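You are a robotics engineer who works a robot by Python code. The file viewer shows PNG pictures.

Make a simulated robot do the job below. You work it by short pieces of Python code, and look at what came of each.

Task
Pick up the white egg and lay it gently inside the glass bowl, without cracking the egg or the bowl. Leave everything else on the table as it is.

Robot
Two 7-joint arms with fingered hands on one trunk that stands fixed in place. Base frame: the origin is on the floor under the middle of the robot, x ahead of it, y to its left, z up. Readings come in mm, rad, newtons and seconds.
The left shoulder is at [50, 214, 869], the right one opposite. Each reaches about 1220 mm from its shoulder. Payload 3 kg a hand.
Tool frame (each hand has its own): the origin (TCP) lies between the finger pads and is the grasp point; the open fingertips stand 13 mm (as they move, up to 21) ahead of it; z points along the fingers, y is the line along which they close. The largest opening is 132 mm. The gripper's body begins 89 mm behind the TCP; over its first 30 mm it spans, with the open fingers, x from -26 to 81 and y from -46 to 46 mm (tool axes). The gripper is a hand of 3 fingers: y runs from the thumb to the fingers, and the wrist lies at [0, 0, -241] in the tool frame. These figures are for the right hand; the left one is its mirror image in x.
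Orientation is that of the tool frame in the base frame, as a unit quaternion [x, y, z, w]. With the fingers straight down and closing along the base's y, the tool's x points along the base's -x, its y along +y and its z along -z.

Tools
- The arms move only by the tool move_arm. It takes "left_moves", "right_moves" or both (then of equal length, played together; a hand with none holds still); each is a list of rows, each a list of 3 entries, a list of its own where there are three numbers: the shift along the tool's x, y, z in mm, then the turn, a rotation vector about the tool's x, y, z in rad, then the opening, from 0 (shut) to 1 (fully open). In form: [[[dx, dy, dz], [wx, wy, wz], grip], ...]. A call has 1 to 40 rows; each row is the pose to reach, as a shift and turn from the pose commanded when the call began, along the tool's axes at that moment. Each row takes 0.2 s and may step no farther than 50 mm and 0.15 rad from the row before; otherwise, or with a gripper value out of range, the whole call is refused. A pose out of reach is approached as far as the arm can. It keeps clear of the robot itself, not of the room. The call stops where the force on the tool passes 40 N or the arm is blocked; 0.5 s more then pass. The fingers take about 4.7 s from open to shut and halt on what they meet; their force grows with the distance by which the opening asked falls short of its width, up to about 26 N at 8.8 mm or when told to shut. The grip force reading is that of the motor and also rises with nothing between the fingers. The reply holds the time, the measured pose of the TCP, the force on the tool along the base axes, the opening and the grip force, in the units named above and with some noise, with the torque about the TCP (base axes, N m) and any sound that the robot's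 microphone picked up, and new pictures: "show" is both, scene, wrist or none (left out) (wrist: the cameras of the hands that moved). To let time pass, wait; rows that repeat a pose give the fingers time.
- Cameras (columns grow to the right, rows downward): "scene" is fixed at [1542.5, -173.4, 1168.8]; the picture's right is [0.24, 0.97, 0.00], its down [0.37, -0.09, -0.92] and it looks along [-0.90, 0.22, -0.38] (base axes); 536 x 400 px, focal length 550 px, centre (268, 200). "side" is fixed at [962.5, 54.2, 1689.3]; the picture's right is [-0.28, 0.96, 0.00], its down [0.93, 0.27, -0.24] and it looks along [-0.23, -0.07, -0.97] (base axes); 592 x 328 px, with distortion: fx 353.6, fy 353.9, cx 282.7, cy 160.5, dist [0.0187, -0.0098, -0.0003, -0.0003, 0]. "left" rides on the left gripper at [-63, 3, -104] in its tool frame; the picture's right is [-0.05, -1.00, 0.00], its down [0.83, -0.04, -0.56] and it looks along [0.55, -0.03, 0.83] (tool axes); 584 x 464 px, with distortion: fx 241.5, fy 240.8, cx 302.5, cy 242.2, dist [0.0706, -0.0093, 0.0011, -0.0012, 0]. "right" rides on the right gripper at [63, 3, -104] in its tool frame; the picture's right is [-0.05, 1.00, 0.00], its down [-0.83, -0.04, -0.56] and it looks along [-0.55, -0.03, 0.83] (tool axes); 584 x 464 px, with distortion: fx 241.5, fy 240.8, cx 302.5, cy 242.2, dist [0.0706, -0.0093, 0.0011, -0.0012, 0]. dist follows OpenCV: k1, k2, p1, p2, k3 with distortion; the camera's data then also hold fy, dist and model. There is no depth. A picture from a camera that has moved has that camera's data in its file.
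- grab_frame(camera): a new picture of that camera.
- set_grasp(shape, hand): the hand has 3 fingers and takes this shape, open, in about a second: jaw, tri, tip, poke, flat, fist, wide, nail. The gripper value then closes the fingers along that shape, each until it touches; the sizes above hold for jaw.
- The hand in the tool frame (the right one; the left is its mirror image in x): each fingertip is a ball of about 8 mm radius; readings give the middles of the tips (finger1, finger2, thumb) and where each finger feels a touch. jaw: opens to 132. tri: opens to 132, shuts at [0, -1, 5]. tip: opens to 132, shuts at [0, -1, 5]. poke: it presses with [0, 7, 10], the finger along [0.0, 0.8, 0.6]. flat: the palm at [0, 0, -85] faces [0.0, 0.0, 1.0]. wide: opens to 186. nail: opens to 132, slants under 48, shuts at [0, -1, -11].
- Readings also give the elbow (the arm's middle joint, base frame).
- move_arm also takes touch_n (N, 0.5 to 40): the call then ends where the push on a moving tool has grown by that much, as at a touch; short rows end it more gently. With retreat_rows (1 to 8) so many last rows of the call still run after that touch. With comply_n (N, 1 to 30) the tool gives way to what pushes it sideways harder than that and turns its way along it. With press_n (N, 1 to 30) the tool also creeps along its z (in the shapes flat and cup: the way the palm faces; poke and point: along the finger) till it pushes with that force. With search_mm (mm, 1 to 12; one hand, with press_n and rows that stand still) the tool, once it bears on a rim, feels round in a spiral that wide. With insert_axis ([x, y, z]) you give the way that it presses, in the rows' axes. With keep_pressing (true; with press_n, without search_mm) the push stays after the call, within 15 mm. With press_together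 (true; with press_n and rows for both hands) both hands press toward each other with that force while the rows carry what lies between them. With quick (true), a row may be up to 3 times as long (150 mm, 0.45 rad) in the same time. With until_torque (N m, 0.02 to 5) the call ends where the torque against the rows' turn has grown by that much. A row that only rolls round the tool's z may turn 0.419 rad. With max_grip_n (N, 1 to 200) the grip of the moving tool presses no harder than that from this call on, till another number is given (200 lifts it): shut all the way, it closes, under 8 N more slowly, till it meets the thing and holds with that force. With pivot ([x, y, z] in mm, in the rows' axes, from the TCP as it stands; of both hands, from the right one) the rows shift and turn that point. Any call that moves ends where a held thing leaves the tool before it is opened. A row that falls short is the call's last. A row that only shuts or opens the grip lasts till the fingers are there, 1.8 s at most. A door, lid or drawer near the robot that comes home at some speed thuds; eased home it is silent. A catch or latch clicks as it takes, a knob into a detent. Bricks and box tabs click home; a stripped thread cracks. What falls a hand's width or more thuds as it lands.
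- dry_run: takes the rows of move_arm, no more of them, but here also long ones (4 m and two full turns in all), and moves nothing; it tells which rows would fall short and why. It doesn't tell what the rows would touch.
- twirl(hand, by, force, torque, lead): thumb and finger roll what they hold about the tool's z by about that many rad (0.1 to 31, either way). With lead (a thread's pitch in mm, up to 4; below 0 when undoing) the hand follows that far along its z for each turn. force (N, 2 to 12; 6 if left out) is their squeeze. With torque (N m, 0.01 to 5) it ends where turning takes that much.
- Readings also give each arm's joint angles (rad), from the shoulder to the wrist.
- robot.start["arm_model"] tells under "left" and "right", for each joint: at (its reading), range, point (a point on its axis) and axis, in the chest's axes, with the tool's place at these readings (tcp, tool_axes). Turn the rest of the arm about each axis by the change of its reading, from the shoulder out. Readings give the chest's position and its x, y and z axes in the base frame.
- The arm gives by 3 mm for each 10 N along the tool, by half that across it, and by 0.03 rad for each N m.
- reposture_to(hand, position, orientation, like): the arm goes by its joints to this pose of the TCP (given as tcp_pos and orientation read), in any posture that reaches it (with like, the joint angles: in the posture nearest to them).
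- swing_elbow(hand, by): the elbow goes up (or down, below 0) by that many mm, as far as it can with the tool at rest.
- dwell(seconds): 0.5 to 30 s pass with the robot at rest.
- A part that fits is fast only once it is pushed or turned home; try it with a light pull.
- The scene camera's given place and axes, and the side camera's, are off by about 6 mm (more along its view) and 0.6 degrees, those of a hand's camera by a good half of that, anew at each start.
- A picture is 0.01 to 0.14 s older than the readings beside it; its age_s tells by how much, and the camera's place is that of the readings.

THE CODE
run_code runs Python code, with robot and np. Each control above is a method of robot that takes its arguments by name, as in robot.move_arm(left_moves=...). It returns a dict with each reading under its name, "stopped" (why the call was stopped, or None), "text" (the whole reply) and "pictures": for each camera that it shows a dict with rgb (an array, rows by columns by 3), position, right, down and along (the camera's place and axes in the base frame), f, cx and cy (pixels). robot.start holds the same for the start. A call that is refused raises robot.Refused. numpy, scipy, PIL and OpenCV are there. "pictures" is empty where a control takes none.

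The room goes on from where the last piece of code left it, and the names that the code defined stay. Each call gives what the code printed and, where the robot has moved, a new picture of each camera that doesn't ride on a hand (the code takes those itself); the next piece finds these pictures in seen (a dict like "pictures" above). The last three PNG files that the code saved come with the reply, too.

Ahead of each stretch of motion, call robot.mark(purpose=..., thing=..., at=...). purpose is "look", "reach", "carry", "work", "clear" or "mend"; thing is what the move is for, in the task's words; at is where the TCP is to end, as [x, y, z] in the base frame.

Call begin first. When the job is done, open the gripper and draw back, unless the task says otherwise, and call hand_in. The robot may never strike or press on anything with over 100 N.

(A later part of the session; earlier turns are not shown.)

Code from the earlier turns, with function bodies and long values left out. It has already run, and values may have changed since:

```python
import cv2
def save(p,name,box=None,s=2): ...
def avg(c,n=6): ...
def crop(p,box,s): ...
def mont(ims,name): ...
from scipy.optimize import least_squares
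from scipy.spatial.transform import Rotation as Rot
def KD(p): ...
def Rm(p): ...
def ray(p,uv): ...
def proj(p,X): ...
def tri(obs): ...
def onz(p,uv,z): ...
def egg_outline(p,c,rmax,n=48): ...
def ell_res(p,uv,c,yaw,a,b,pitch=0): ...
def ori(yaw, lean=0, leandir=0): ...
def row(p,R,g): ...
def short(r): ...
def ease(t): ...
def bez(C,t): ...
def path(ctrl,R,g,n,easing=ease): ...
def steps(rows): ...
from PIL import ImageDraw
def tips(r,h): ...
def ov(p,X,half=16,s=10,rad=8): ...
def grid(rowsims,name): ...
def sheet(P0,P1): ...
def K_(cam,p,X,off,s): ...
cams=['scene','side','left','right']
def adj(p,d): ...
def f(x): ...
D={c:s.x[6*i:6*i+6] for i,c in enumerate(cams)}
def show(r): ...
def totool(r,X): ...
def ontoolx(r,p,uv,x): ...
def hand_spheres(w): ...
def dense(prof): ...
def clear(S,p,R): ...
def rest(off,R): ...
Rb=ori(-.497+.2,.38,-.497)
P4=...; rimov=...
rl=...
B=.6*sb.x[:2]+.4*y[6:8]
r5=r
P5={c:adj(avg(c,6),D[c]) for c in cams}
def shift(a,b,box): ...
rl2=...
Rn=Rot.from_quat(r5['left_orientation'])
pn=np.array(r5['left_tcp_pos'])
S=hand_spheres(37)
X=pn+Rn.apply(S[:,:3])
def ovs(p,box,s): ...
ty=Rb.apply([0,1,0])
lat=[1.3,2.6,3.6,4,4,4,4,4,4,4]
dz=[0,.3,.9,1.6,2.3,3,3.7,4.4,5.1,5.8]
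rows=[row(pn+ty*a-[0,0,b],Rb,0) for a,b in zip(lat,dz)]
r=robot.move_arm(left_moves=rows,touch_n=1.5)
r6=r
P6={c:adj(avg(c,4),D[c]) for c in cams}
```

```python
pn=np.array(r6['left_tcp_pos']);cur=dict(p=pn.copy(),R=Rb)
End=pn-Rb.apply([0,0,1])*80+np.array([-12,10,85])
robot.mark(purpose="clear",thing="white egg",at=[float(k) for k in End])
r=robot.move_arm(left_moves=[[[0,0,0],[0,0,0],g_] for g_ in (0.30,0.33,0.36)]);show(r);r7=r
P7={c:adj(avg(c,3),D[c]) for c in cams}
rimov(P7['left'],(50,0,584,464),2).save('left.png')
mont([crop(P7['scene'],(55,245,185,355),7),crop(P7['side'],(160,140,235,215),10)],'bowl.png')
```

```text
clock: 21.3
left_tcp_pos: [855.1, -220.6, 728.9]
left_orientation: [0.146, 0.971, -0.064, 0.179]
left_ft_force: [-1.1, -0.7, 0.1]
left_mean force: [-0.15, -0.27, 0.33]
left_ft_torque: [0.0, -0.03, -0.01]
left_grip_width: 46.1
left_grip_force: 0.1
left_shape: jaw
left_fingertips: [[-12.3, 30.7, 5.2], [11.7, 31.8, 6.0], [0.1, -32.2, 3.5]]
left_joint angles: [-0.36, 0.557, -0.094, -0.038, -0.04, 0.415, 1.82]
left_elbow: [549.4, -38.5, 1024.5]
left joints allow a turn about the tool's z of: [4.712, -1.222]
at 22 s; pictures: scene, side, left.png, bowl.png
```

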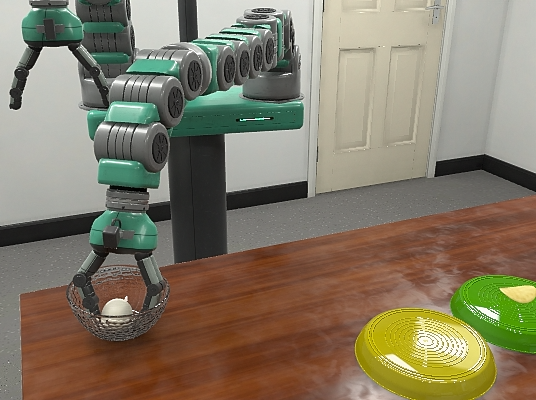

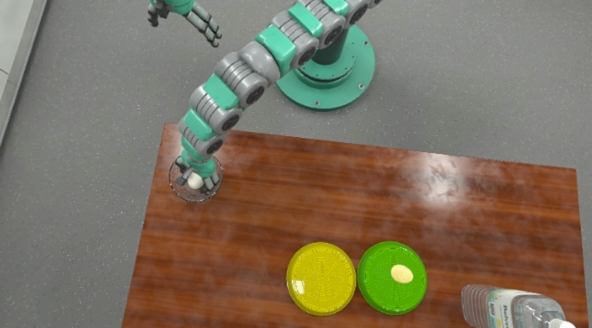

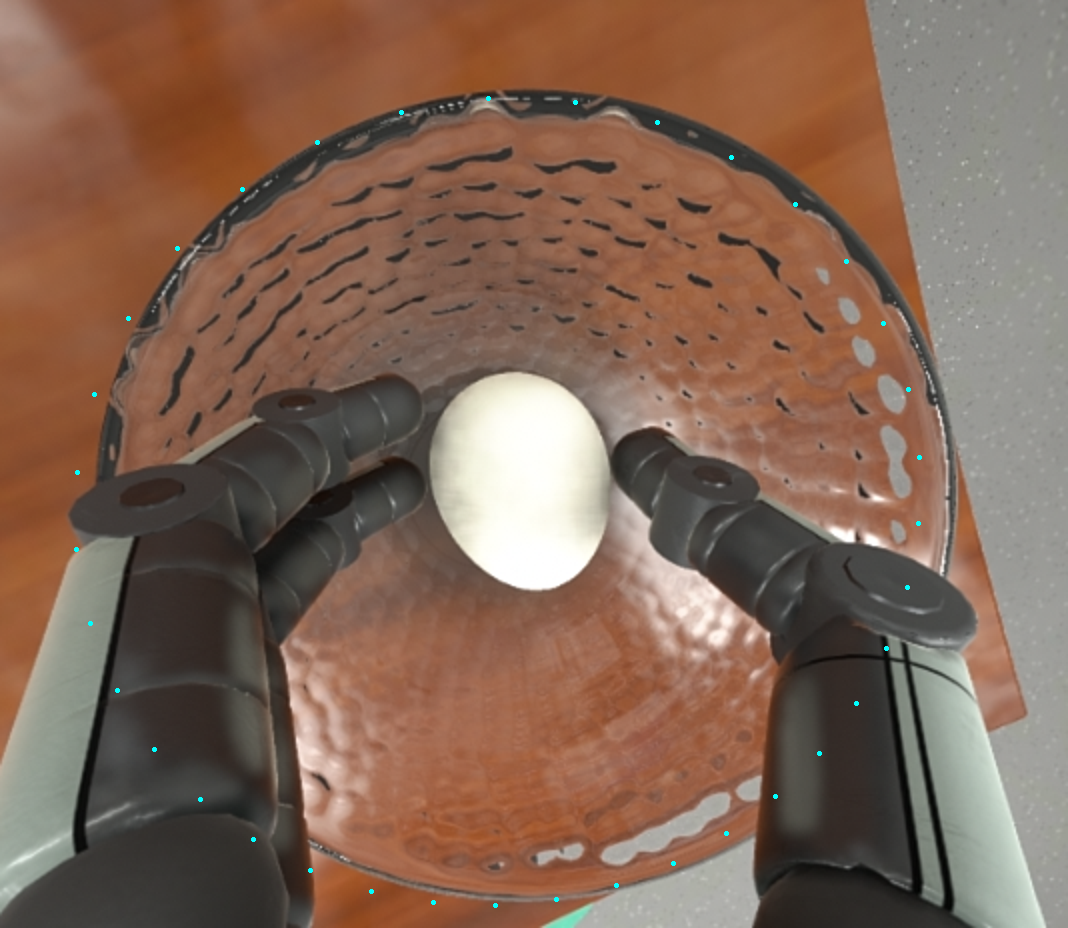

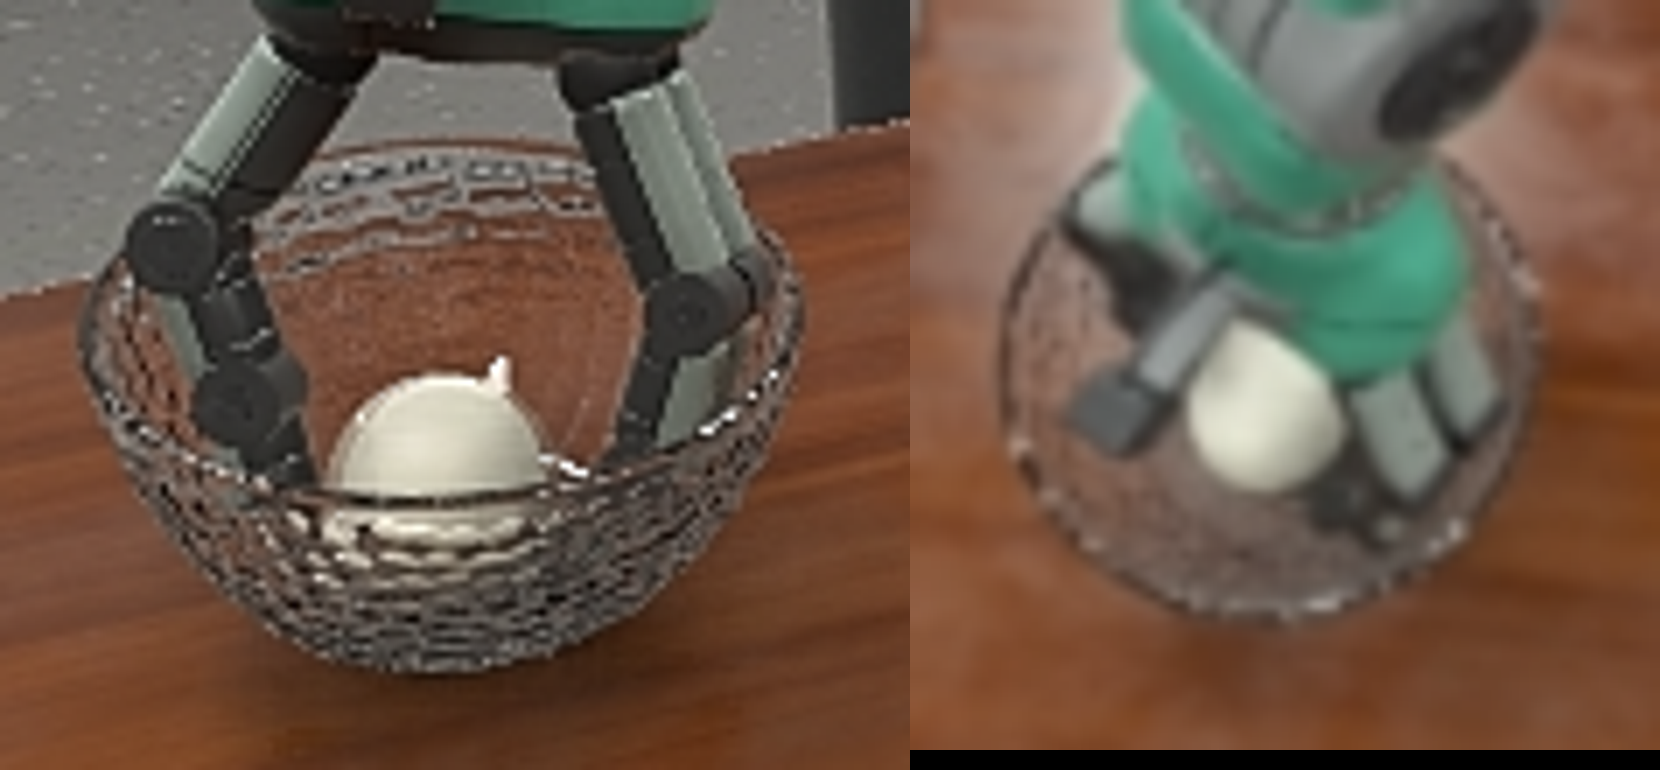

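```python
dzs=[2.5,7,14,23,35,50,67,85,103,120,135,147,155,159,160]
gs=[.36,.36,.39,.43,.47,.52,.58,.66,.76,.88,1,1,1,1,1]
rows=[];cl=[]
for dz_,g_ in zip(dzs,gs):
    t=np.clip((dz_-14)/146,0,1)**1.3
    p=pn+np.r_[(End-pn)[:2]*t,dz_];rows.append(row(p,Rb,g_));cl.append(clear(hand_spheres(g_*132),p,Rb).min())
d=robot.dry_run(left_moves=rows);print(np.array(cl),short(d))
if d['text'].startswith('every row'):
    robot.mark(purpose="clear",thing="white egg",at=[float(k) for k in p])
    r=robot.move_arm(left_moves=rows);show(r);r8=r
    P8={c:adj(avg(c,2),D[c]) for c in cams}
    rimov(P8['left'],(200,90,400,290),5).save('left.png')
    mont([rimov(P8['scene'],(55,245,185,355),7),rimov(P8['right'],(295,240,405,350),7)],'bowl.png')
```

```text
[ -1.02   0.59   2.72   4.22   6.05  11.15  16.23  27.81  44.01  60.66
  76.43  88.75  96.99 101.12 102.15] every row is in reach
clock: 25.1
left_tcp_pos: [817.1, -196.2, 889.8]
left_orientation: [0.146, 0.971, -0.064, 0.179]
left_ft_force: [-0.1, -0.3, -0.8]
left_ft_torque: [-0.02, 0.0, -0.03]
left_grip_width: 131.2
left_grip_force: 0.1
left_shape: jaw
left_fingertips: [[-12.0, 74.3, 4.9], [11.4, 74.3, 5.9], [0.1, -75.4, 3.7]]
left_joint angles: [-0.335, 0.4, -0.106, 0.094, 0.061, 0.393, 1.806]
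left_elbow: [515.3, -22.2, 1200.4]
left joints allow a turn about the tool's z of: [4.887, -1.222]
at 25 s; pictures: scene, side, left.png, bowl.png
```

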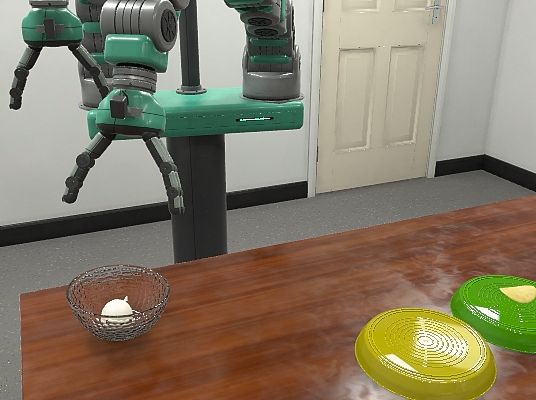

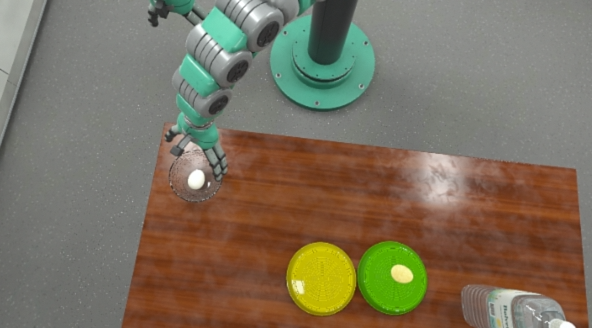

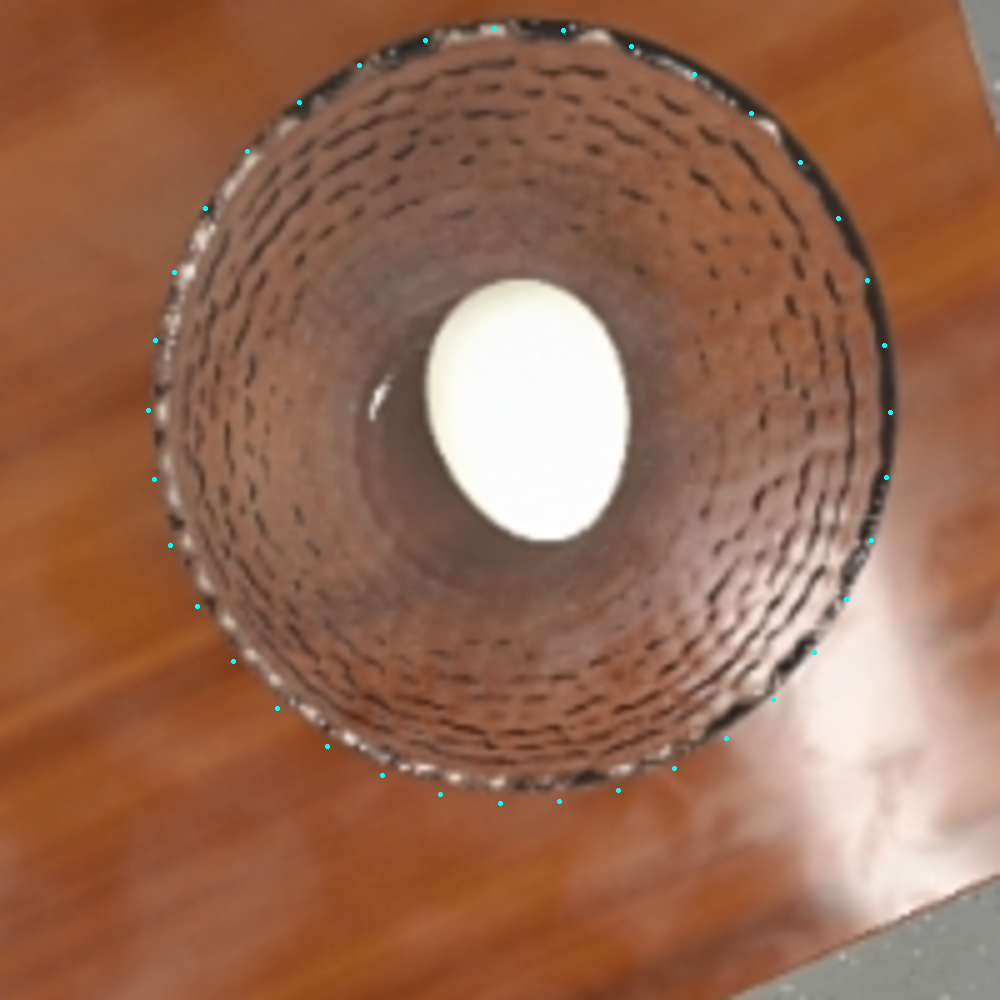

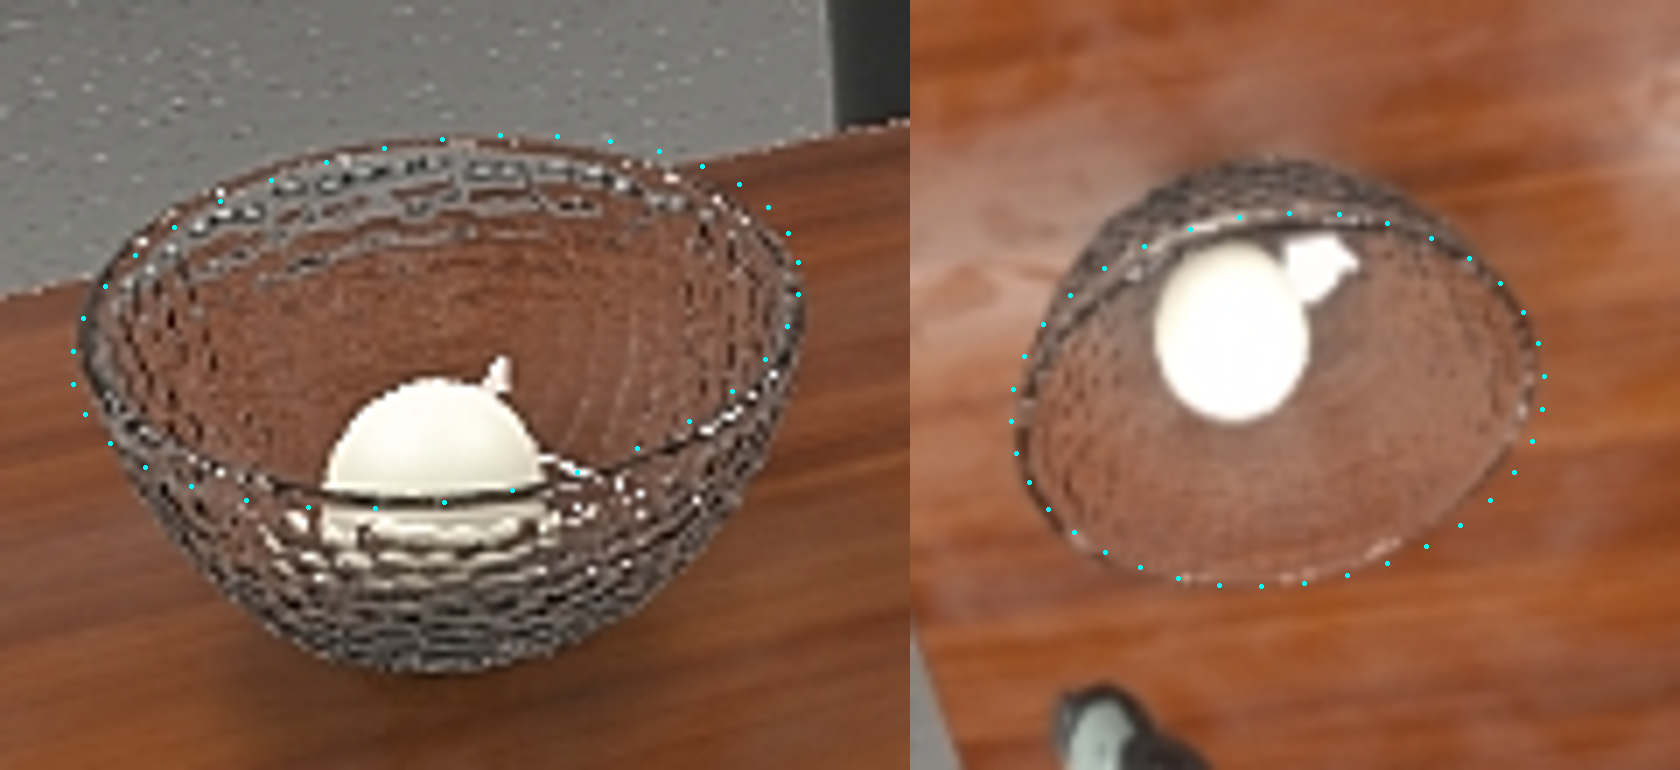

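Request:
hand_in()

```text
Handed in.
```

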